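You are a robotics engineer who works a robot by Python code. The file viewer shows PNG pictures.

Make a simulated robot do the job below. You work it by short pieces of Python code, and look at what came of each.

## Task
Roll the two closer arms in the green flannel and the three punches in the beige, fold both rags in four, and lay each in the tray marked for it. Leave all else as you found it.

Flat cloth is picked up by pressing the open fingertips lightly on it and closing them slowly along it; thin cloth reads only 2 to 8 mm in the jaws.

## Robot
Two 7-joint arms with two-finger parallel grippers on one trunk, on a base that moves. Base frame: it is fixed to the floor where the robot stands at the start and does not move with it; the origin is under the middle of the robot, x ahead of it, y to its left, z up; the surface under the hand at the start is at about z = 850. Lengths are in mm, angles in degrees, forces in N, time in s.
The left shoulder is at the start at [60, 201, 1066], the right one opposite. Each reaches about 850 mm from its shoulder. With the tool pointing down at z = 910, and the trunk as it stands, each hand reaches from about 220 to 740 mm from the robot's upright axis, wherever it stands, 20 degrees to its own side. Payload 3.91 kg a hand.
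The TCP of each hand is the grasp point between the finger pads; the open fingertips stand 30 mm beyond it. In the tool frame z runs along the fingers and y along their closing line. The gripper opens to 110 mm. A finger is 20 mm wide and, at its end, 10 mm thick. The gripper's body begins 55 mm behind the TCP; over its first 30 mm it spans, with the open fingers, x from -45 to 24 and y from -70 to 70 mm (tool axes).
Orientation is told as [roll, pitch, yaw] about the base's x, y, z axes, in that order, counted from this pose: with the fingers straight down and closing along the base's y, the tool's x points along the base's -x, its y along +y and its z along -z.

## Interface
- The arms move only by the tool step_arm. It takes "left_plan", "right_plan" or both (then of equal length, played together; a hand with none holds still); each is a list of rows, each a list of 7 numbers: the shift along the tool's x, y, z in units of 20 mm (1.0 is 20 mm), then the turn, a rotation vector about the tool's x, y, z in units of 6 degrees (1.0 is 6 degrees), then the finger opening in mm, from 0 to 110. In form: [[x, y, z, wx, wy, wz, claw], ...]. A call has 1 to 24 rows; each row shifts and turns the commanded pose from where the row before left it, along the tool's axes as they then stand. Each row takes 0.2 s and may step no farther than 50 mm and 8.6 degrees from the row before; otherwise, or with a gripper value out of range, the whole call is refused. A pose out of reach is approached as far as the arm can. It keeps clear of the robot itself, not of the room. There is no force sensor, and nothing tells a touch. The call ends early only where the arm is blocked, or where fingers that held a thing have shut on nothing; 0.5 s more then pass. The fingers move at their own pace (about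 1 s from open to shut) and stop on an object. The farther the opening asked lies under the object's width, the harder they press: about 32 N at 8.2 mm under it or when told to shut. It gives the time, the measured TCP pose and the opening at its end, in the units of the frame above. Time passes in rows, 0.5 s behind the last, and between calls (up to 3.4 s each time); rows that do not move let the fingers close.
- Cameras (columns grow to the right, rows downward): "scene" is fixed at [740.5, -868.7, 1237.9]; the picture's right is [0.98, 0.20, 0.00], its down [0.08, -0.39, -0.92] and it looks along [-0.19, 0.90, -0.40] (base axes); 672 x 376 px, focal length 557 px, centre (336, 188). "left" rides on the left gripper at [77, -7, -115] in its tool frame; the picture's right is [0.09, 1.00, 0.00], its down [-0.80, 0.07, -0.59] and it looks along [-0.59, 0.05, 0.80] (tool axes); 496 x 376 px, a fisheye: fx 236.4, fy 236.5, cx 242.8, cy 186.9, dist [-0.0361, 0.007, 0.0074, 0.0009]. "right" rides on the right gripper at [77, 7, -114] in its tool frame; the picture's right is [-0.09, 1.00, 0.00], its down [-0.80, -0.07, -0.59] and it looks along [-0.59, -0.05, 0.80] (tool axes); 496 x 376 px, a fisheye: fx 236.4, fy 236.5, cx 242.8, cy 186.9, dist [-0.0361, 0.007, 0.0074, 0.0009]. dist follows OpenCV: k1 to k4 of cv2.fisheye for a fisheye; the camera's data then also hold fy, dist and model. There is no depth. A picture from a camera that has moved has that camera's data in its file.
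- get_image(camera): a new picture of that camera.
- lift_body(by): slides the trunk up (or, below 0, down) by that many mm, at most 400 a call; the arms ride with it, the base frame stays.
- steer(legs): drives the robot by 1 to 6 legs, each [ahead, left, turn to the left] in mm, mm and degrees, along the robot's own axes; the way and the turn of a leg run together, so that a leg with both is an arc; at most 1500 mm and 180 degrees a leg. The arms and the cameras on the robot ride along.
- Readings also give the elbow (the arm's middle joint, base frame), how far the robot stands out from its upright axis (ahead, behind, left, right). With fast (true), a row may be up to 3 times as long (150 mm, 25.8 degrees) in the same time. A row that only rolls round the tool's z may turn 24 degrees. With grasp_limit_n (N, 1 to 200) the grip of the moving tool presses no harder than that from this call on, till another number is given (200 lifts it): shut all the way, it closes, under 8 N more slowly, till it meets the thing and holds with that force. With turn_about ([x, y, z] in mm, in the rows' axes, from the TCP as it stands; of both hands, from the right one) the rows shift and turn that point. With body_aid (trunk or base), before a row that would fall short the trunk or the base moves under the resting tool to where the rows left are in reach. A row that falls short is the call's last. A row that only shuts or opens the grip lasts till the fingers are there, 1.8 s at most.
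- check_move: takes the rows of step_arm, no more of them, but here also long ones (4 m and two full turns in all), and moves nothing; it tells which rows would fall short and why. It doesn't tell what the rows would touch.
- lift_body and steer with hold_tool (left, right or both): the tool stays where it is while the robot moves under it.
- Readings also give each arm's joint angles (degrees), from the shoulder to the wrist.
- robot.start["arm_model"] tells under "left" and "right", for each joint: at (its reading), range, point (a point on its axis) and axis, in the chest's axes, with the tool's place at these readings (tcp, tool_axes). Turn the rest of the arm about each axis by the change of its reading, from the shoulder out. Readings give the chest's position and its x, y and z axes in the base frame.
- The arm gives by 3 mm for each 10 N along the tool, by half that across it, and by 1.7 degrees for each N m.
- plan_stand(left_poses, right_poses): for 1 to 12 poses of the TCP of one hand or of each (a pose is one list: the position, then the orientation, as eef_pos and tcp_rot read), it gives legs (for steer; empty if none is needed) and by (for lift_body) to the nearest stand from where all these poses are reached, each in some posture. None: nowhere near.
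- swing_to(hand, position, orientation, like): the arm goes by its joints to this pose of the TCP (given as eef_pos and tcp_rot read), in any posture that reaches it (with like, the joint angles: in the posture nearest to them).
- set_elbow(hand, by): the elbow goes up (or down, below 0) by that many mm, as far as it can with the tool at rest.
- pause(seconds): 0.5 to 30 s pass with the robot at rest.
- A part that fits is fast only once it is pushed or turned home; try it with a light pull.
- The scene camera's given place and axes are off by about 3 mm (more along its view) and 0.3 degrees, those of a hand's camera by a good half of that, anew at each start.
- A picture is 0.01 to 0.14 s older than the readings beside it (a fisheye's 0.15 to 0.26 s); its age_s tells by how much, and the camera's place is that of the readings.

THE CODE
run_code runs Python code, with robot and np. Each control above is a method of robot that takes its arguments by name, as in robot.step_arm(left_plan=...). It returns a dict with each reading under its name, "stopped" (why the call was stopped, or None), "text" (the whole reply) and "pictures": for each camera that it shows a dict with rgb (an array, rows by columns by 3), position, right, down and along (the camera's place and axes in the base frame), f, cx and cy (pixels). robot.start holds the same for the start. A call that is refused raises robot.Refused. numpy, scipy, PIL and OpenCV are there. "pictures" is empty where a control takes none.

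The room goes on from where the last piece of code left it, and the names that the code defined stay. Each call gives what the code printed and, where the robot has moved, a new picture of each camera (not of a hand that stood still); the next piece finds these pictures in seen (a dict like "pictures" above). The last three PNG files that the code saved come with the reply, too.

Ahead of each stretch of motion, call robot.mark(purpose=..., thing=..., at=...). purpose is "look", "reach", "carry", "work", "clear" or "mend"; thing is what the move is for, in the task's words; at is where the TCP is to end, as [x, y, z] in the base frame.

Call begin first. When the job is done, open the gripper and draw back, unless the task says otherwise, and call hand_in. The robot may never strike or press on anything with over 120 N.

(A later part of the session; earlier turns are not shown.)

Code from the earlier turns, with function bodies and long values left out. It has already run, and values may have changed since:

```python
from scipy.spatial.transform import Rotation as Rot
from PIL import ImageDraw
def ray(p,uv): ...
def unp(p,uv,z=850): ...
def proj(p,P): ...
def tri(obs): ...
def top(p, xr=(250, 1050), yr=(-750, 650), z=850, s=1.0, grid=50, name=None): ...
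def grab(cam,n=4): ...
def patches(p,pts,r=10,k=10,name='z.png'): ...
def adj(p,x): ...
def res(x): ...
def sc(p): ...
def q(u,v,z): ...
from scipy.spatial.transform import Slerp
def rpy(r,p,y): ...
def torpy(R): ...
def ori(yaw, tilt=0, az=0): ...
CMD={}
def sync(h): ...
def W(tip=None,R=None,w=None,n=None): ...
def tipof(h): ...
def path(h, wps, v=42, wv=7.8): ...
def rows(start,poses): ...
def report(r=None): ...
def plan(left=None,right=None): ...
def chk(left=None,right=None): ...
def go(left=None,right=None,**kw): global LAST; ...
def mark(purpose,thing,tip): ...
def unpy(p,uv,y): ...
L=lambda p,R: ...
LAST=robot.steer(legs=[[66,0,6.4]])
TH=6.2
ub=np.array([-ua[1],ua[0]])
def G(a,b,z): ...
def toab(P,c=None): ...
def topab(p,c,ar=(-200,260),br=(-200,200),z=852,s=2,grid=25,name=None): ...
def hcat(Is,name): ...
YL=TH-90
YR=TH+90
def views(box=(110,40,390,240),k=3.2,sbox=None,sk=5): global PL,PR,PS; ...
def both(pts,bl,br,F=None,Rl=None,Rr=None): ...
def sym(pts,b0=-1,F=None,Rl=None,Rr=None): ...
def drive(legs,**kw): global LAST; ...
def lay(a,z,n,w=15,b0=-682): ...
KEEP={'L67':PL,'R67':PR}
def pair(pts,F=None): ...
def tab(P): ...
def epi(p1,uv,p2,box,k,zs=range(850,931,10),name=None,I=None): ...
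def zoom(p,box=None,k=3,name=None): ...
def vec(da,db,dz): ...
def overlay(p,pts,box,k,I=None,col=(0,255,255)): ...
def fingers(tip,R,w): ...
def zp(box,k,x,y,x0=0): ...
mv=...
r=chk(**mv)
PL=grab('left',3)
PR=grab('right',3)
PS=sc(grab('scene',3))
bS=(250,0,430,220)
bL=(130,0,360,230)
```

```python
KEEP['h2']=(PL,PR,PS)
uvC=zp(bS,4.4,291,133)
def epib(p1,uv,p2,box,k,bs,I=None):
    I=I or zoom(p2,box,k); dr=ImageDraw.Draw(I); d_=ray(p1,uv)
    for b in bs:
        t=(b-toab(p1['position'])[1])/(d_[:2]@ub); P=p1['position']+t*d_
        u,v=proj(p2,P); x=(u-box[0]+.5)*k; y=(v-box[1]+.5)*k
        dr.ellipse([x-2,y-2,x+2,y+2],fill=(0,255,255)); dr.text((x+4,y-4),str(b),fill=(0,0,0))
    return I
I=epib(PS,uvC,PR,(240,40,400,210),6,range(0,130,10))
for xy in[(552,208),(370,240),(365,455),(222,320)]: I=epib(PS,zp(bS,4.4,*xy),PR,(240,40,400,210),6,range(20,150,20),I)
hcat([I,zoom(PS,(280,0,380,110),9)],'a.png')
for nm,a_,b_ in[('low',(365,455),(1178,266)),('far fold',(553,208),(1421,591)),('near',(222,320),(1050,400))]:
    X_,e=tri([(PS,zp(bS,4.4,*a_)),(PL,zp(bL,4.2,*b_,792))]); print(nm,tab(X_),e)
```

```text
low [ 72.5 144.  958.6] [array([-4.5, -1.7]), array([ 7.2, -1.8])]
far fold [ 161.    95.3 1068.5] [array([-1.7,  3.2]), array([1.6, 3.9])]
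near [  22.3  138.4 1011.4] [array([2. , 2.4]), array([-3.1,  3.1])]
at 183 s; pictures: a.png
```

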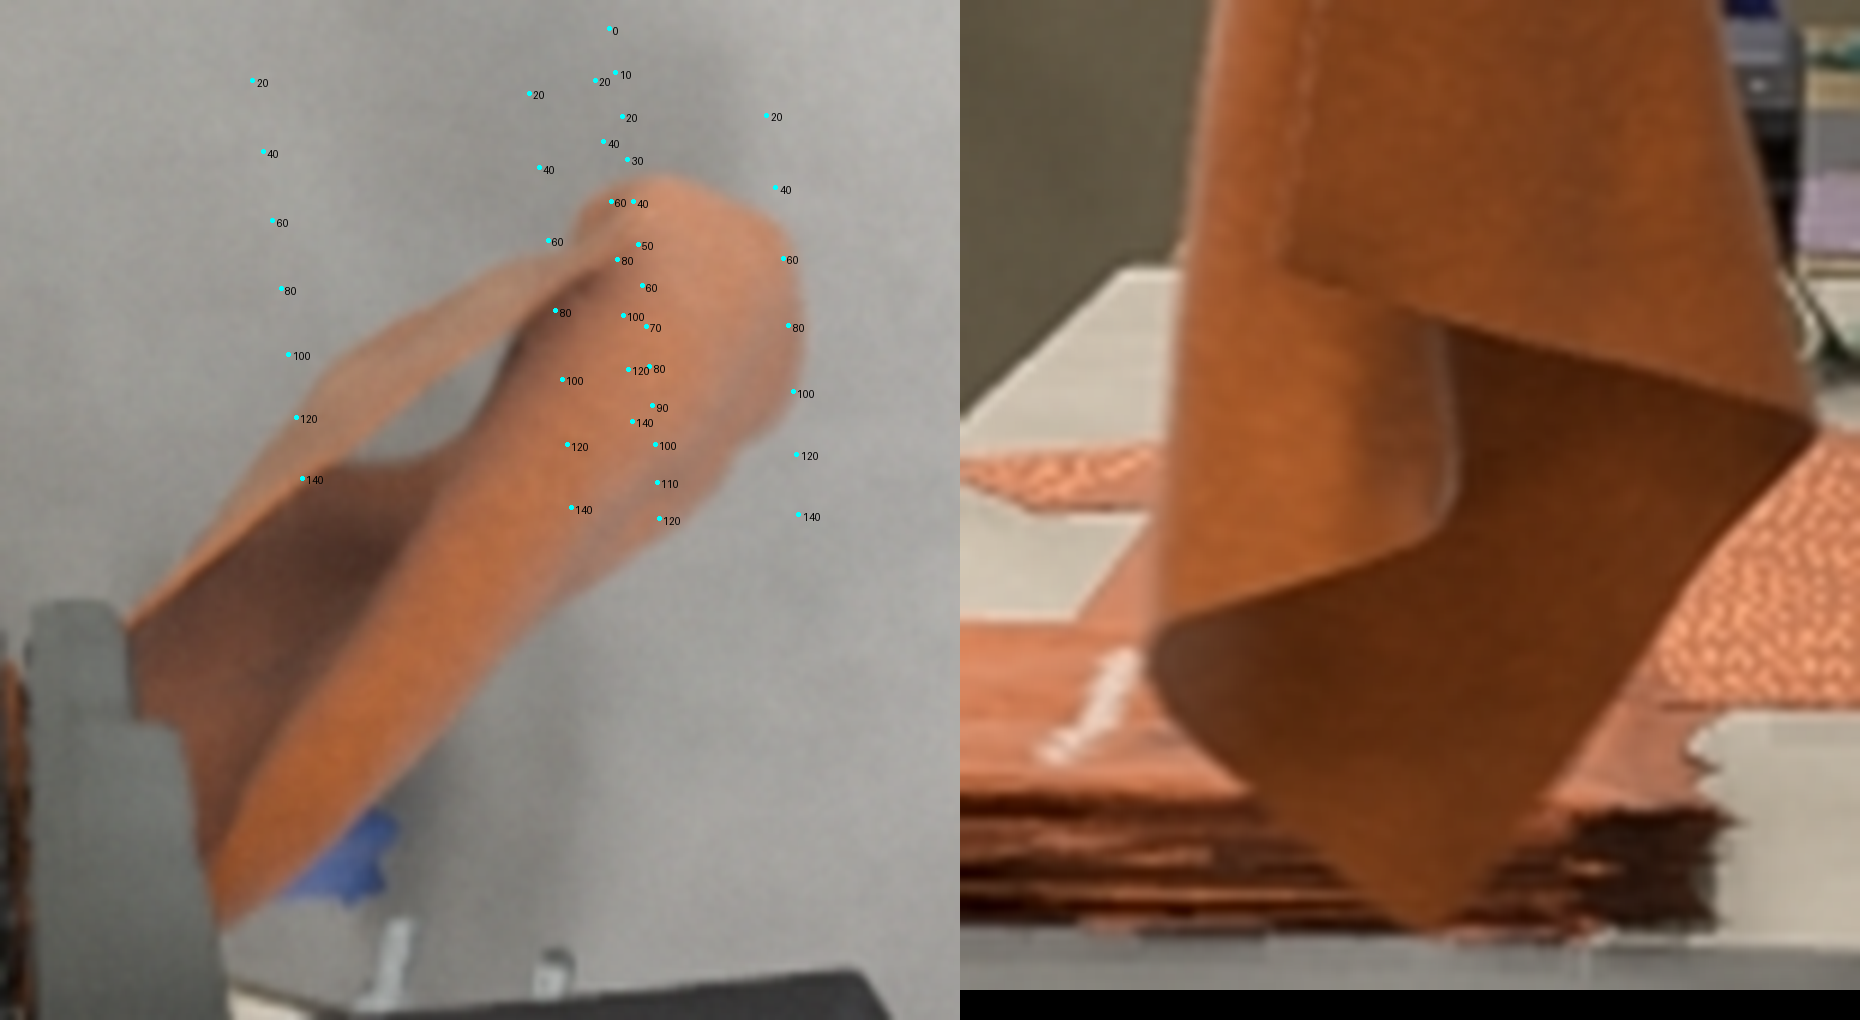

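```python
PL2=grab('left',3);PR2=grab('right',3);PS2=sc(grab('scene',3))
hcat([zoom(PS,(280,0,380,110),4.5),zoom(PS2,(280,0,380,110),4.5),zoom(PR,(240,50,400,200),3),zoom(PR2,(240,50,400,200),3)],'a.png')
hcat([zoom(PL,(170,50,300,210),4),zoom(PL2,(170,50,300,210),4)],'b.png')
```

```text
at 186 s; pictures: a.png, b.png
```

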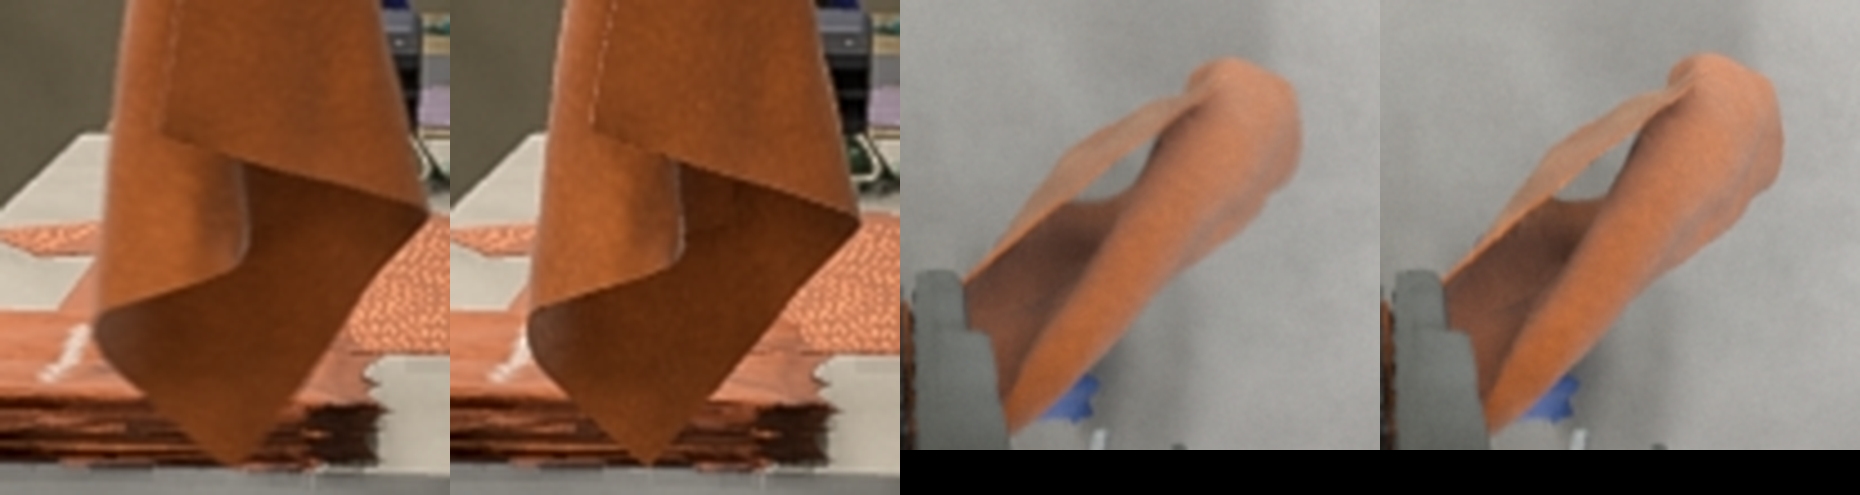

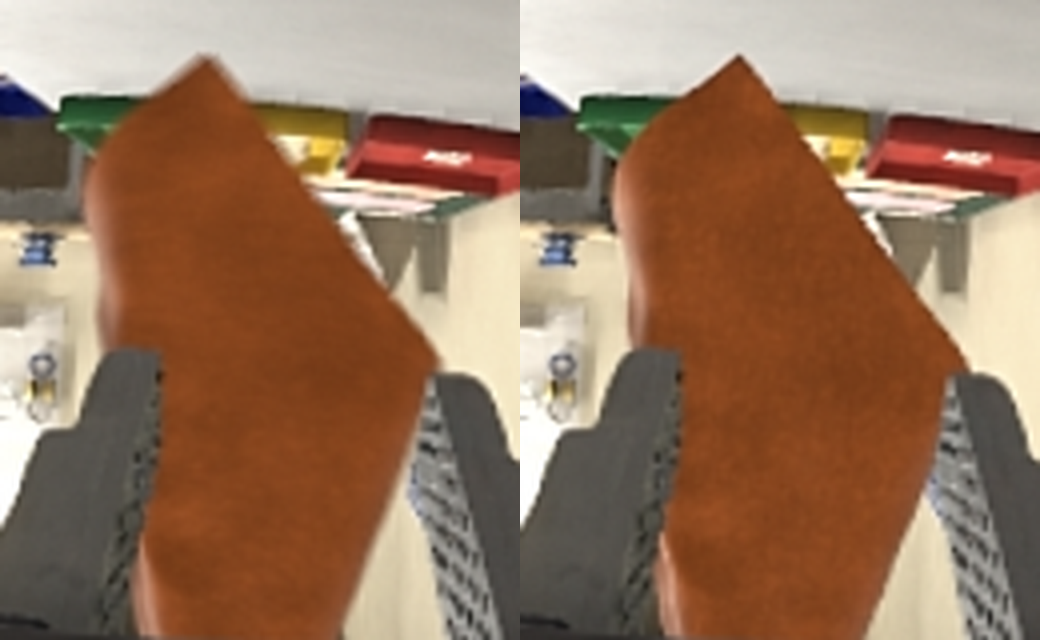

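```python
sync('left');sync('right')
Rz=lambda d:Rot.from_euler('z',d,degrees=True).as_matrix()
Rr2=Rz(-85)@ori(YR,28,TH)
Rl2=Rz(25)@ori(YL,80,TH-90)
mv=dict(right=[W(G(75,-70,1235),Rr2,0,14),W(G(75,-70,1200),None,0,4)],left=[W(G(5,75,1035),Rl2,36,18)])
r=chk(**mv)
if 'every row' in r['text']:
    mark('reach','orange rag',G(5,75,1035))
    go(**mv)
```

```text
18 rows: every row is in reach
t 190.5 stopped None base [54.4, 117.3, 6.2] chest [57.6, 114.2, 1065.0]
left tip [ 450.6  114.4 1034.7] err [ 0.  -1.6 -0.3] rot [0.5, -80.2, -59.3] w 38.1 q [-18.5, 28.0, -11.2, 137.8, 118.8, 58.6, -172.2]
right tip [ 535.4  -20.2 1199.5] err [-0.4  0.4 -0.5] rot [-28.0, 0.0, 11.0] w 2.2 q [-42.4, 26.3, -17.8, 69.3, -37.0, 103.4, 16.7]
at 190 s; pictures: scene, right, left
```

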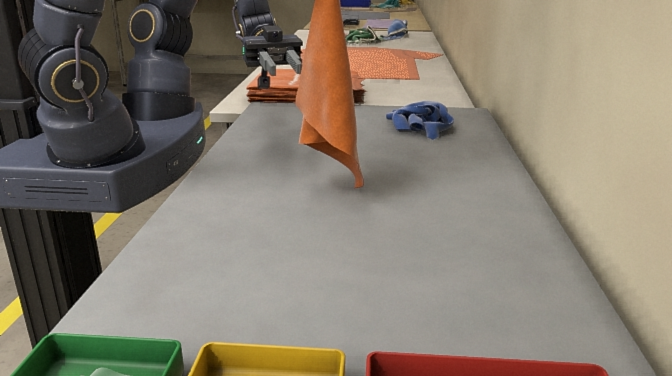

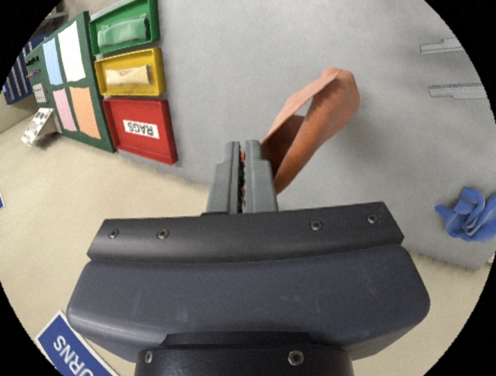

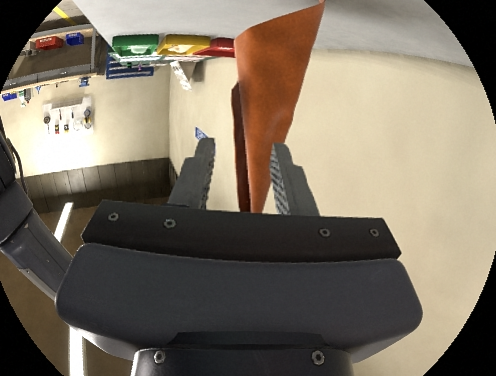

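```python
PL=grab('left',2);PR=grab('right',2);PS=sc(grab('scene',2))
bS=(250,0,430,220);bL=(130,0,360,230);bR=(200,0,440,230)
hcat([zoom(PS,bS,4.4),zoom(PL,bL,4.2)],'a.png'); zoom(PR,bR,4,'b.png')
```

```text
at 192 s; pictures: a.png, b.png
```

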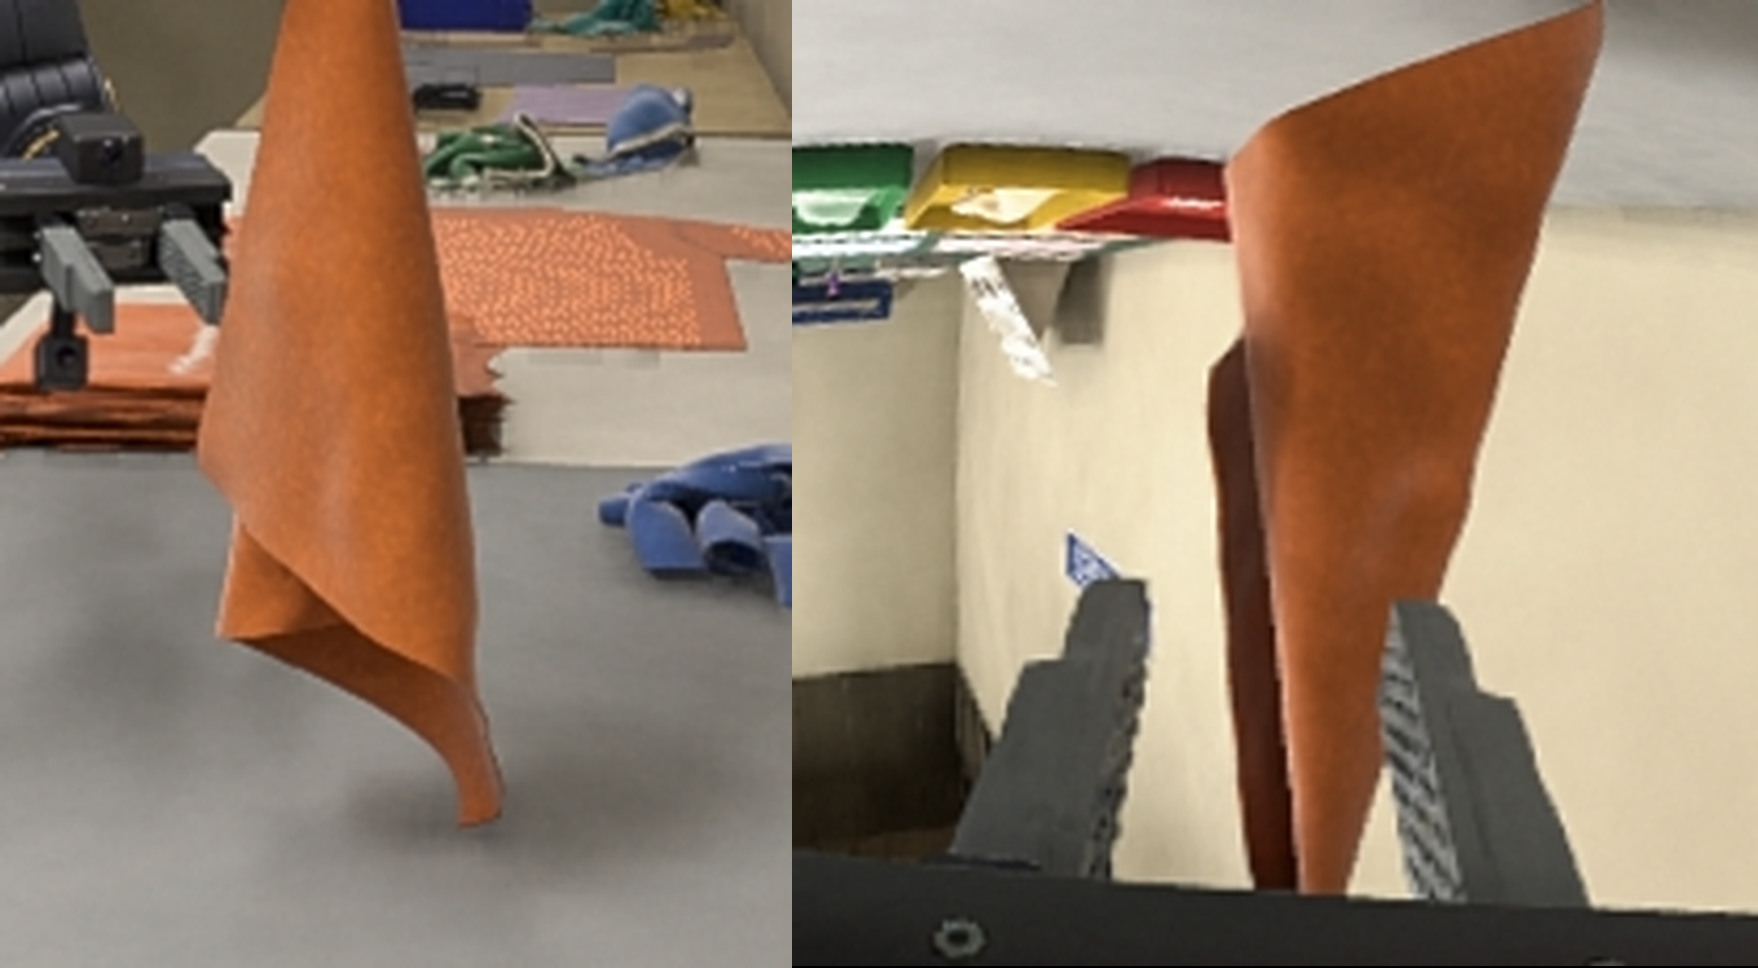

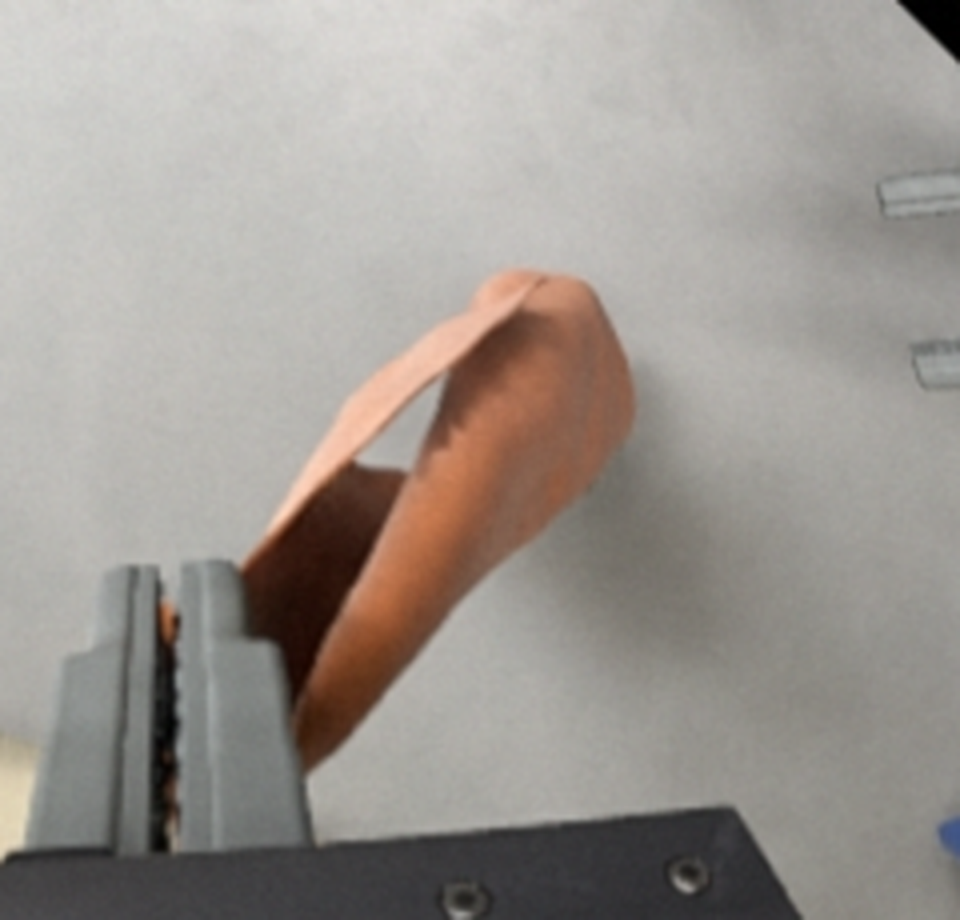

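```python
X_,e=tri([(PS,zp(bS,4.4,199,463)),(PL,zp(bL,4.2,1210,372,792)),(PR,zp(bR,4,548,277))]); print('C',tab(X_),e); Cc=X_
X_,e=tri([(PS,zp(bS,4.4,199,463)),(PL,zp(bL,4.2,1210,372,792))]); print('C2',tab(X_),e)
X_,e=tri([(PR,zp(bR,4,548,277)),(PL,zp(bL,4.2,1210,372,792))]); print('C3',tab(X_),e)
for xy in[(1215,470),(1228,640),(1243,820)]:
    for q_ in[(520,305),(480,338),(440,372),(400,410),(350,460)]:
        X_,e=tri([(PL,zp(bL,4.2,*xy,792)),(PR,zp(bR,4,*q_))])
        if np.abs(e).max()<2.5: print(xy,q_,tab(X_),e)
X_,e=tri([(PS,zp(bS,4.4,218,636)),(PL,zp(bL,4.2,1228,165,792))]); print('tube bottom',tab(X_),e)
print('lower edge',[tab(unp(PR,zp(bR,4,*q_),z_)) for q_,z_ in[((440,322),985),((350,400),965)]])
print(tab(PL['position']),tab(tipof('left')))
zoom(PL,(200,50,290,200),7,'a.png')
```

```text
C [ 37.  -35.4 997.2] [array([0.5, 0.3]), array([-0.2,  0.5]), array([ 0.1, -0.5])]
C2 [ 35.5 -31.3 996.5] [array([-0.,  0.]), array([0. , 0.1])]
C3 [ 37.5 -35.6 996.7] [array([-0.1, -0.2]), array([0.2, 0. ])]
(1215, 470) (520, 305) [  44.1  -40.8 1024.8] [array([0.7, 0.1]), array([-0.2, -0.6])]
(1228, 640) (480, 338) [  49.5  -42.7 1075.6] [array([-1.9, -0.4]), array([0.8, 2.1])]
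(1228, 640) (440, 372) [  57.5  -53.1 1080.2] [array([0.3, 0.1]), array([-0.1, -0.4])]
tube bottom [ 45.2 -54.5 935.3] [array([ 0.1, -0. ]), array([-0.1, -0. ])]
lower edge [array([ 64. , -74.1, 985. ]), array([ 107.8, -112.8,  965. ])]
[-67.3 211.2 983.4] [   5.   75. 1035.]
at 192 s; pictures: a.png
```

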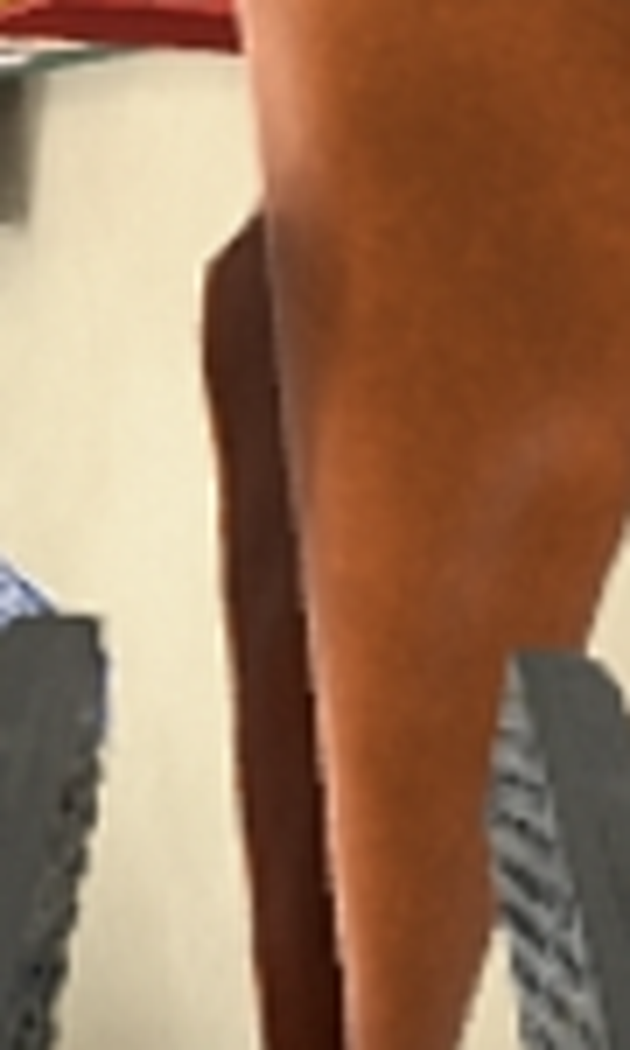

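```python
sync('left')
Rl3=Rz(22)@ori(YL,78,TH-90)
dz=Rl3[:,2]; lat=Rl3[:,1]   # lat = picture right = toward the rolled part
Cg=G(37,-35,997)+np.array([0,0,12])-7*lat
mv=dict(left=[W(Cg-45*dz,Rl3,22,4),W(Cg-12*dz,None,22,2)])
r=chk(left=mv['left']+[W(Cg+23*dz)])
if 'every row' in r['text']:
    mark('reach','orange rag',Cg+23*dz)
    go(**mv)
    PL=grab('left',2);PR=grab('right',2)
    hcat([overlay(PL,fingers(Cg+23*dz,Rl3,22),(170,60,320,220),6),overlay(PR,fingers(Cg+23*dz,Rl3,22),(270,30,420,190),6)],'a.png')
```

```text
8 rows: every row is in reach
t 193.8 stopped None base [54.4, 117.3, 6.2] chest [57.7, 113.9, 1065.9]
left tip [ 483.1   16.8 1011. ] err [ 0.5 -0.4 -0.5] rot [-1.5, -77.8, -60.2] w 22.0 q [-35.6, 41.9, -12.9, 125.9, 132.7, 55.8, -170.6]
right tip [ 535.4  -20.7 1199.4] err [-0.4 -0.1 -0.6] rot [-28.0, 0.0, 11.0] w 2.2 q [-42.4, 26.3, -17.8, 69.5, -37.0, 103.3, 16.8]
at 194 s; pictures: scene, left, a.png
```

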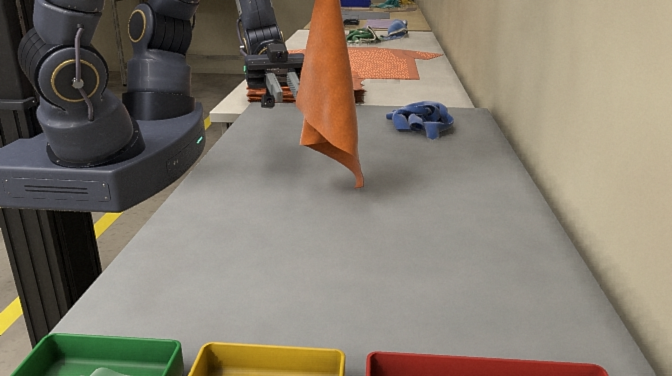

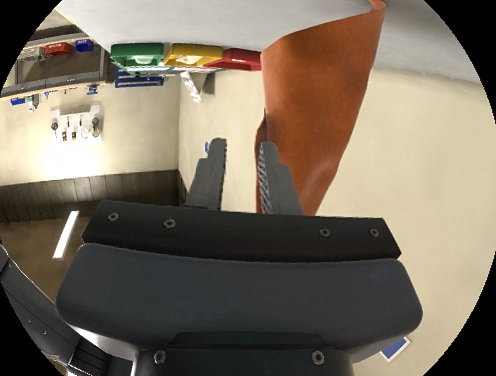

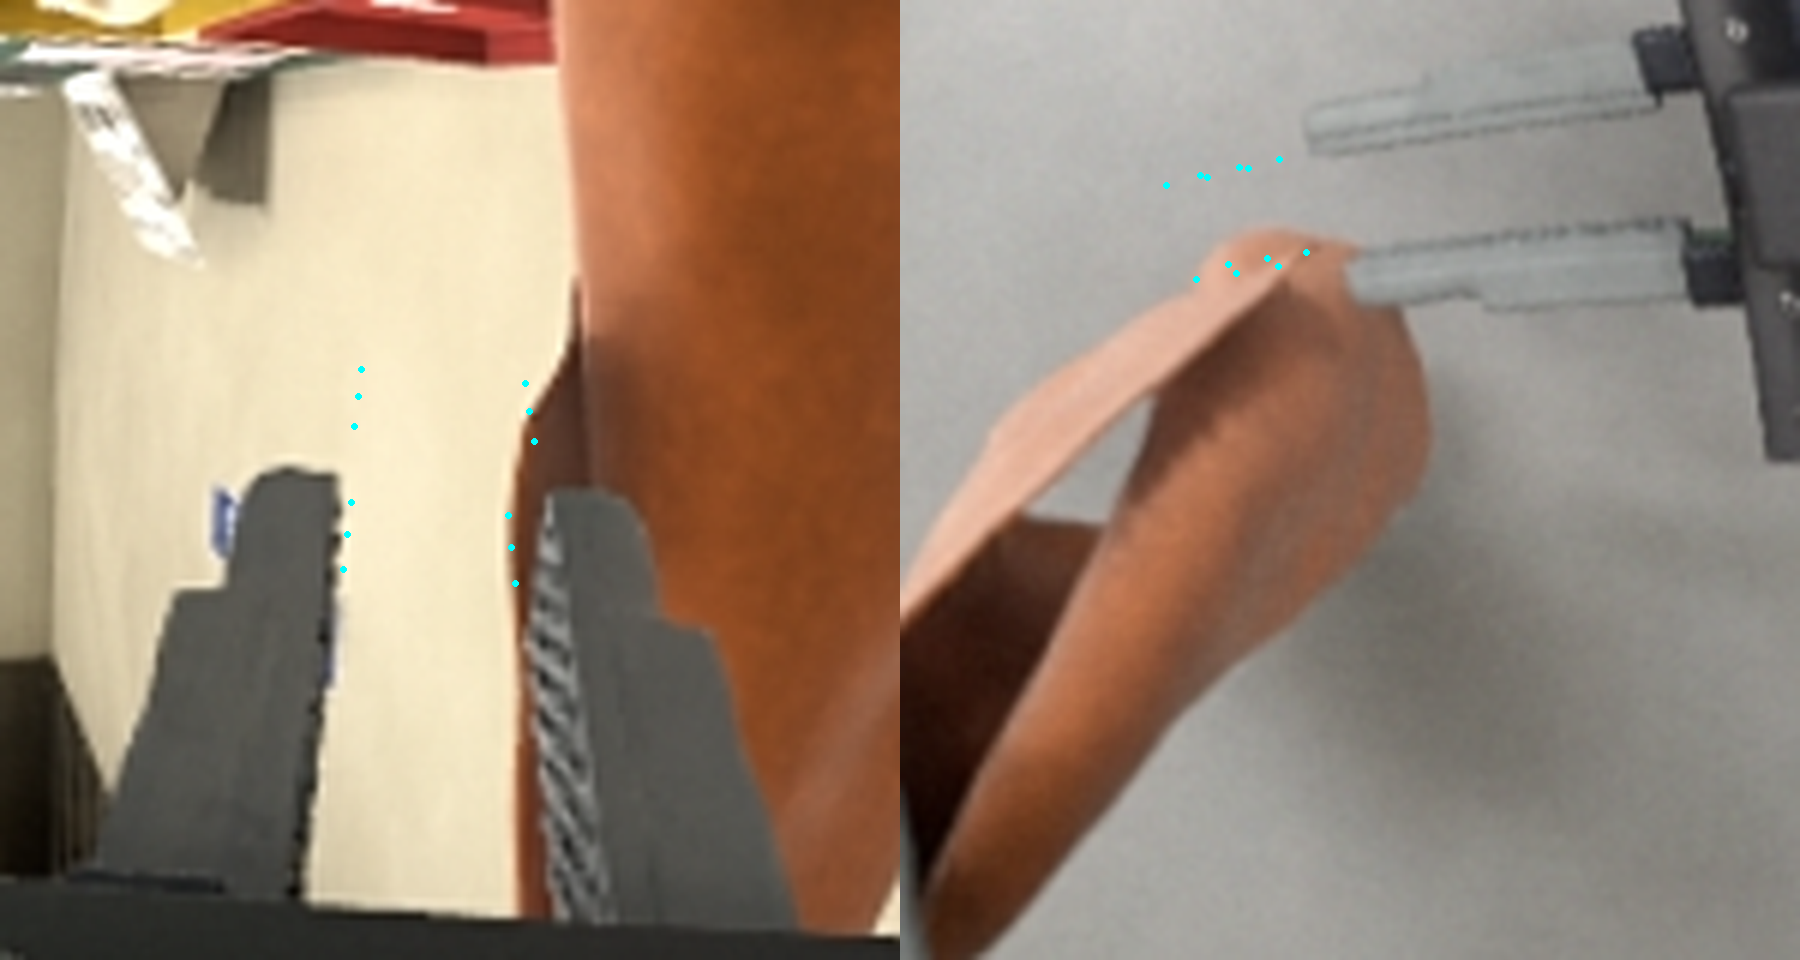

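```python
go(left=[W(Cg-2*dz+3.2*lat,None,22,2),W(Cg+22*dz+3.5*lat,None,22,3)])
PL=grab('left',1);PR=grab('right',1)
hcat([zoom(PL,(170,60,320,220),6),zoom(PR,(270,30,420,190),6)],'a.png')
```

```text
t 195.2 stopped None base [54.4, 117.3, 6.2] chest [57.7, 113.7, 1065.7]
left tip [ 501.7  -10.9 1004.4] err [ 0.3 -0.4 -0.1] rot [-1.2, -77.8, -60.5] w 22.0 q [-45.2, 47.9, -21.1, 120.4, 135.4, 58.6, -164.4]
right tip [ 535.4  -20.9 1199.5] err [-0.4 -0.3 -0.5] rot [-28.0, 0.0, 11.0] w 2.2 q [-42.4, 26.3, -17.8, 69.4, -37.0, 103.3, 16.8]
at 195 s; pictures: scene, left, a.png
```

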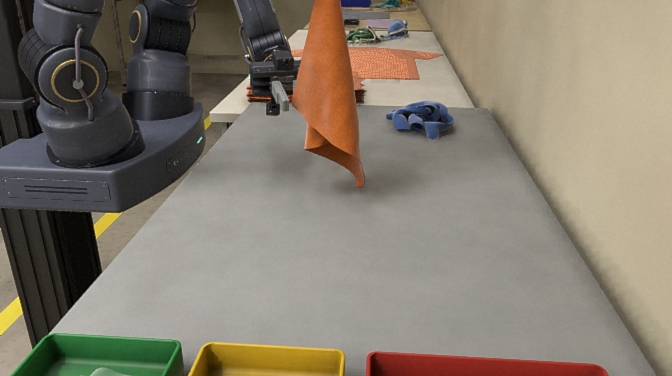

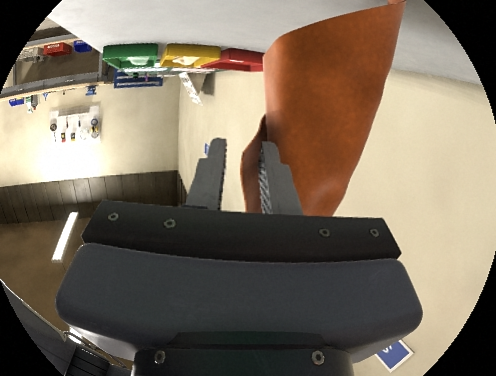

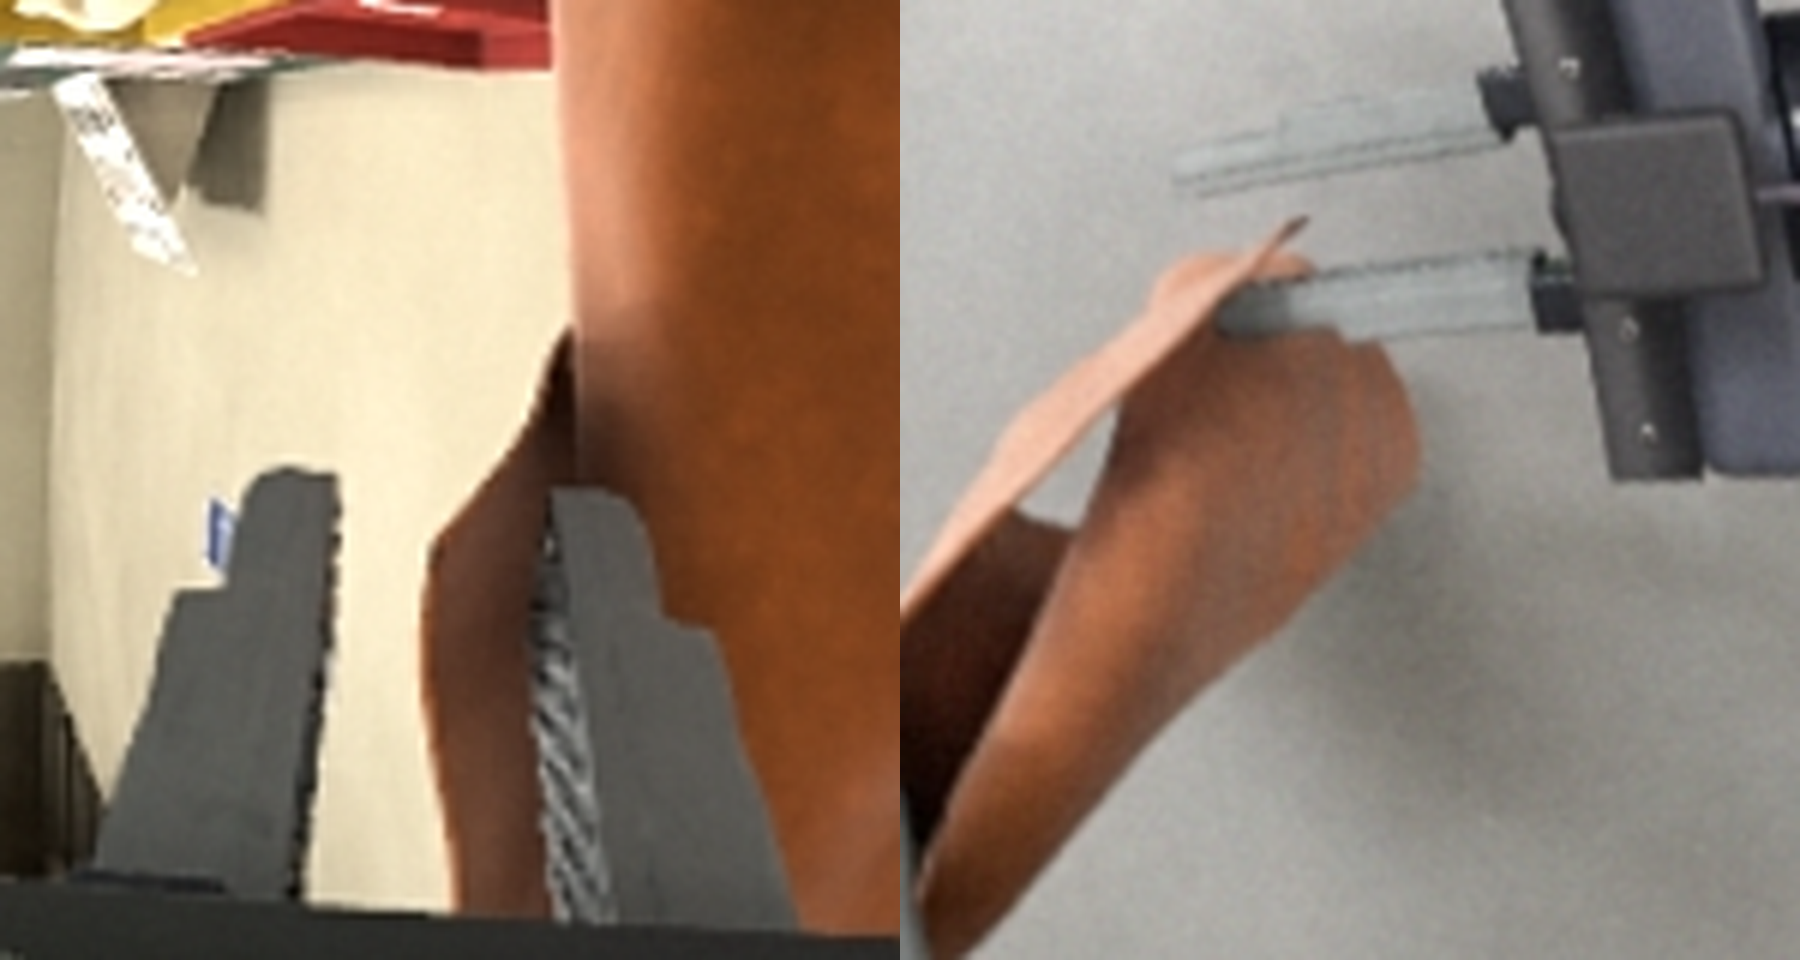

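```python
go(left=[W(Cg+22*dz+3.5*lat,None,0,3),W(n=1)])
def frame(z,x):
    z=vec(*z); z/=np.linalg.norm(z); x=vec(*x); x=x-z*(x@z); x/=np.linalg.norm(x); return np.stack([x,np.cross(z,x),z],1)
RrH=frame((0,.94,-.34),(-.6,0,.8)); RlH=ori(YL,15,TH)
def mid(Ra,Rb,t): return Slerp([0,1],Rot.from_matrix([Ra,Rb]))(t).as_matrix()
sync('left');sync('right')
Rl0=CMD['left'][1];Rr0=CMD['right'][1]
mv=dict(left=[W(G(5,25,1035),mid(Rl0,RlH,.25),0,5),W(G(-35,130,1105),mid(Rl0,RlH,.65),0,6),W(G(-60,205,1185),RlH,0,6)],
        right=[W(G(25,-52,1205),mid(Rr0,RrH,.35),0,5),W(G(-28,-25,1198),mid(Rr0,RrH,.75),0,6),W(G(-60,8,1185),RrH,0,6)])
r=chk(**mv)
if 'every row' in r['text'] and LAST['left_width']>1:
    mark('work','orange rag',G(-60,8,1185))
    go(**mv)
```

```text
t 203.0 stopped None base [54.4, 117.3, 6.2] chest [57.7, 113.8, 1065.7]
left tip [ 501.6  -11.1 1004.6] err [ 0.3 -0.6  0.1] rot [0.0, -77.8, -61.7] w 2.0 q [-45.3, 47.8, -21.1, 120.4, 135.6, 58.5, -164.7]
right tip [ 535.5  -20.8 1199.4] err [-0.3 -0.2 -0.6] rot [-28.0, 0.0, 11.0] w 2.2 q [-42.4, 26.3, -17.8, 69.4, -37.0, 103.3, 16.8]
17 rows: every row is in reach
t 207.0 stopped None base [54.4, 117.3, 6.2] chest [56.7, 113.8, 1065.7]
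left tip [ 371.7  238.7 1184.9] err [-0.2  0.5 -0.1] rot [14.8, -0.1, -83.8] w 2.0 q [-85.5, -1.0, -37.7, 100.1, -25.0, 85.7, -41.8]
right tip [ 392.8   41.8 1185.5] err [-0.4 -0.6  0.5] rot [60.3, 47.4, -16.5] w 2.2 q [-16.3, -4.0, -25.8, 113.6, 48.0, 84.0, 30.4]
at 207 s; pictures: scene, right, left
```

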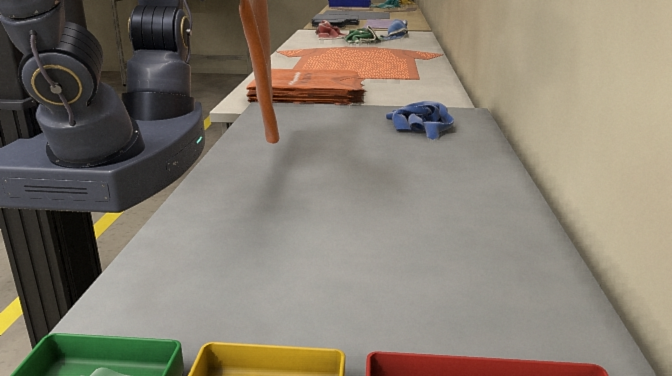

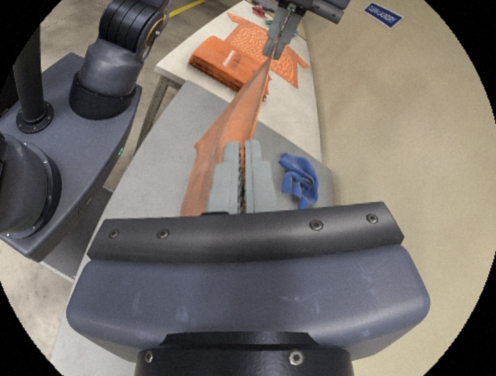

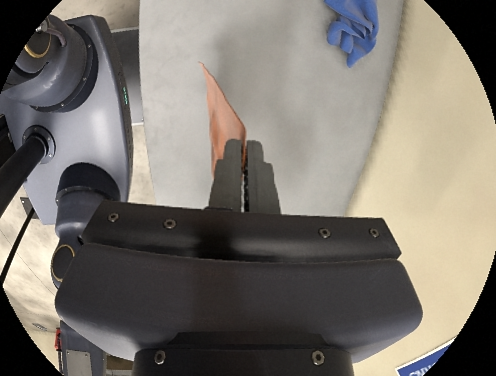

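```python
PL=grab('left',1);PR=grab('right',1);PS=sc(grab('scene',1))
hcat([zoom(PL,(130,0,380,230),3.6),zoom(PR,(100,0,350,230),3.6)],'a.png'); zoom(PS,(170,0,350,220),4,'b.png')
```

```text
at 208 s; pictures: a.png, b.png
```

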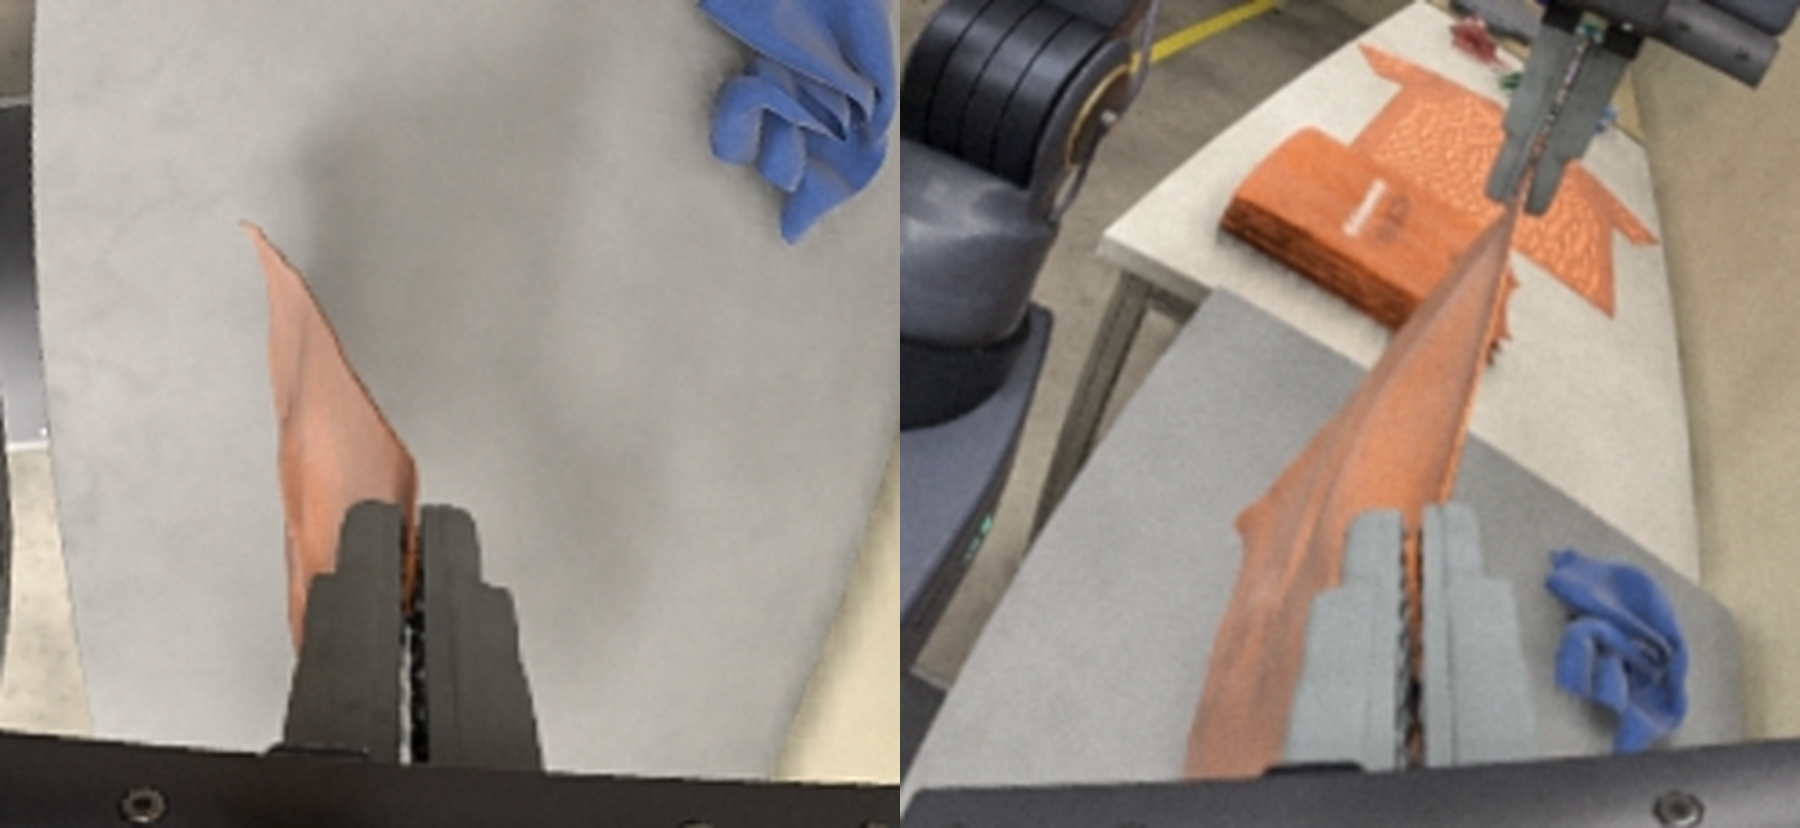

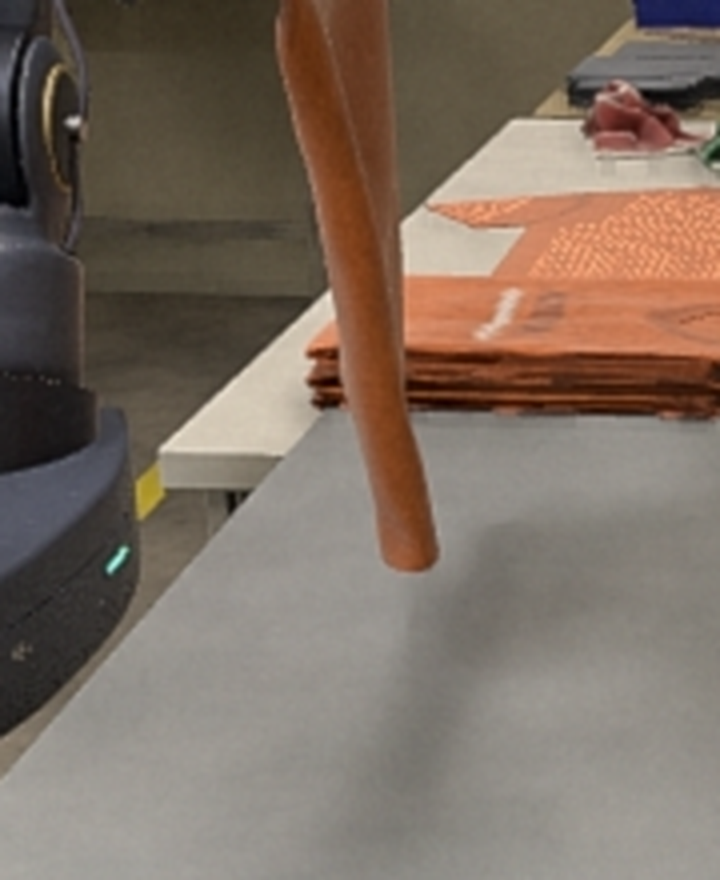

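```python
sync('left');sync('right')
RrH2=frame((0,.97,.24),(0,-.24,.97)); RlH2=ori(YL,22,TH)
mv=dict(left=[W(G(215,180,1150),RlH2,0,10)],right=[W(G(215,-21,1150),RrH2,0,10)])
r=chk(**mv)
if 'every row' in r['text']:
    mark('carry','orange rag',G(215,-21,1150))
    go(**mv)
```

```text
10 rows: every row is in reach
t 211.8 stopped None base [54.4, 117.3, 6.2] chest [58.6, 113.4, 1065.2]
left tip [ 648.9  242.7 1150.6] err [ 0.9 -0.4  0.6] rot [22.0, 0.0, -84.0] w 2.0 q [-47.2, 40.4, -40.0, 60.5, -0.1, 69.9, -75.7]
right tip [ 670.1   43.9 1149.5] err [ 0.4  0.7 -0.5] rot [179.7, 76.5, 95.8] w 2.2 q [10.5, 53.3, -8.6, 59.3, 84.0, 104.4, 64.9]
at 212 s; pictures: scene, right, left
```

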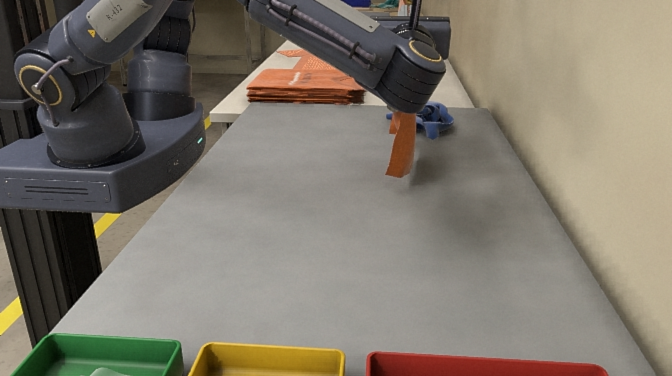

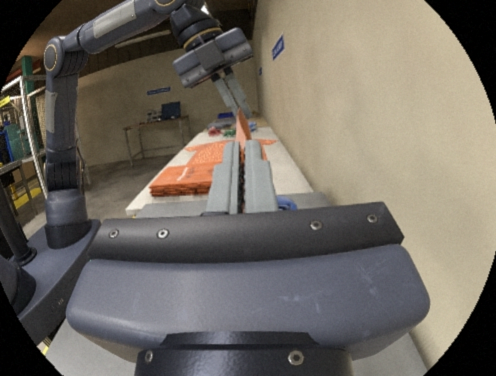

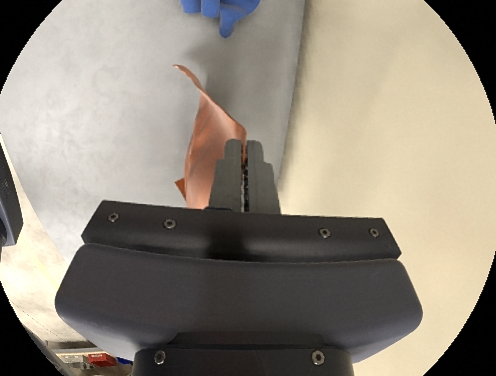

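```python
PL=grab('left',1);PR=grab('right',1);PS=sc(grab('scene',1))
hcat([zoom(PL,(130,0,380,230),3.6),zoom(PR,(100,0,350,230),3.6)],'a.png'); zoom(PS,(330,0,510,220),4,'b.png')
```

```text
at 213 s; pictures: a.png, b.png
```

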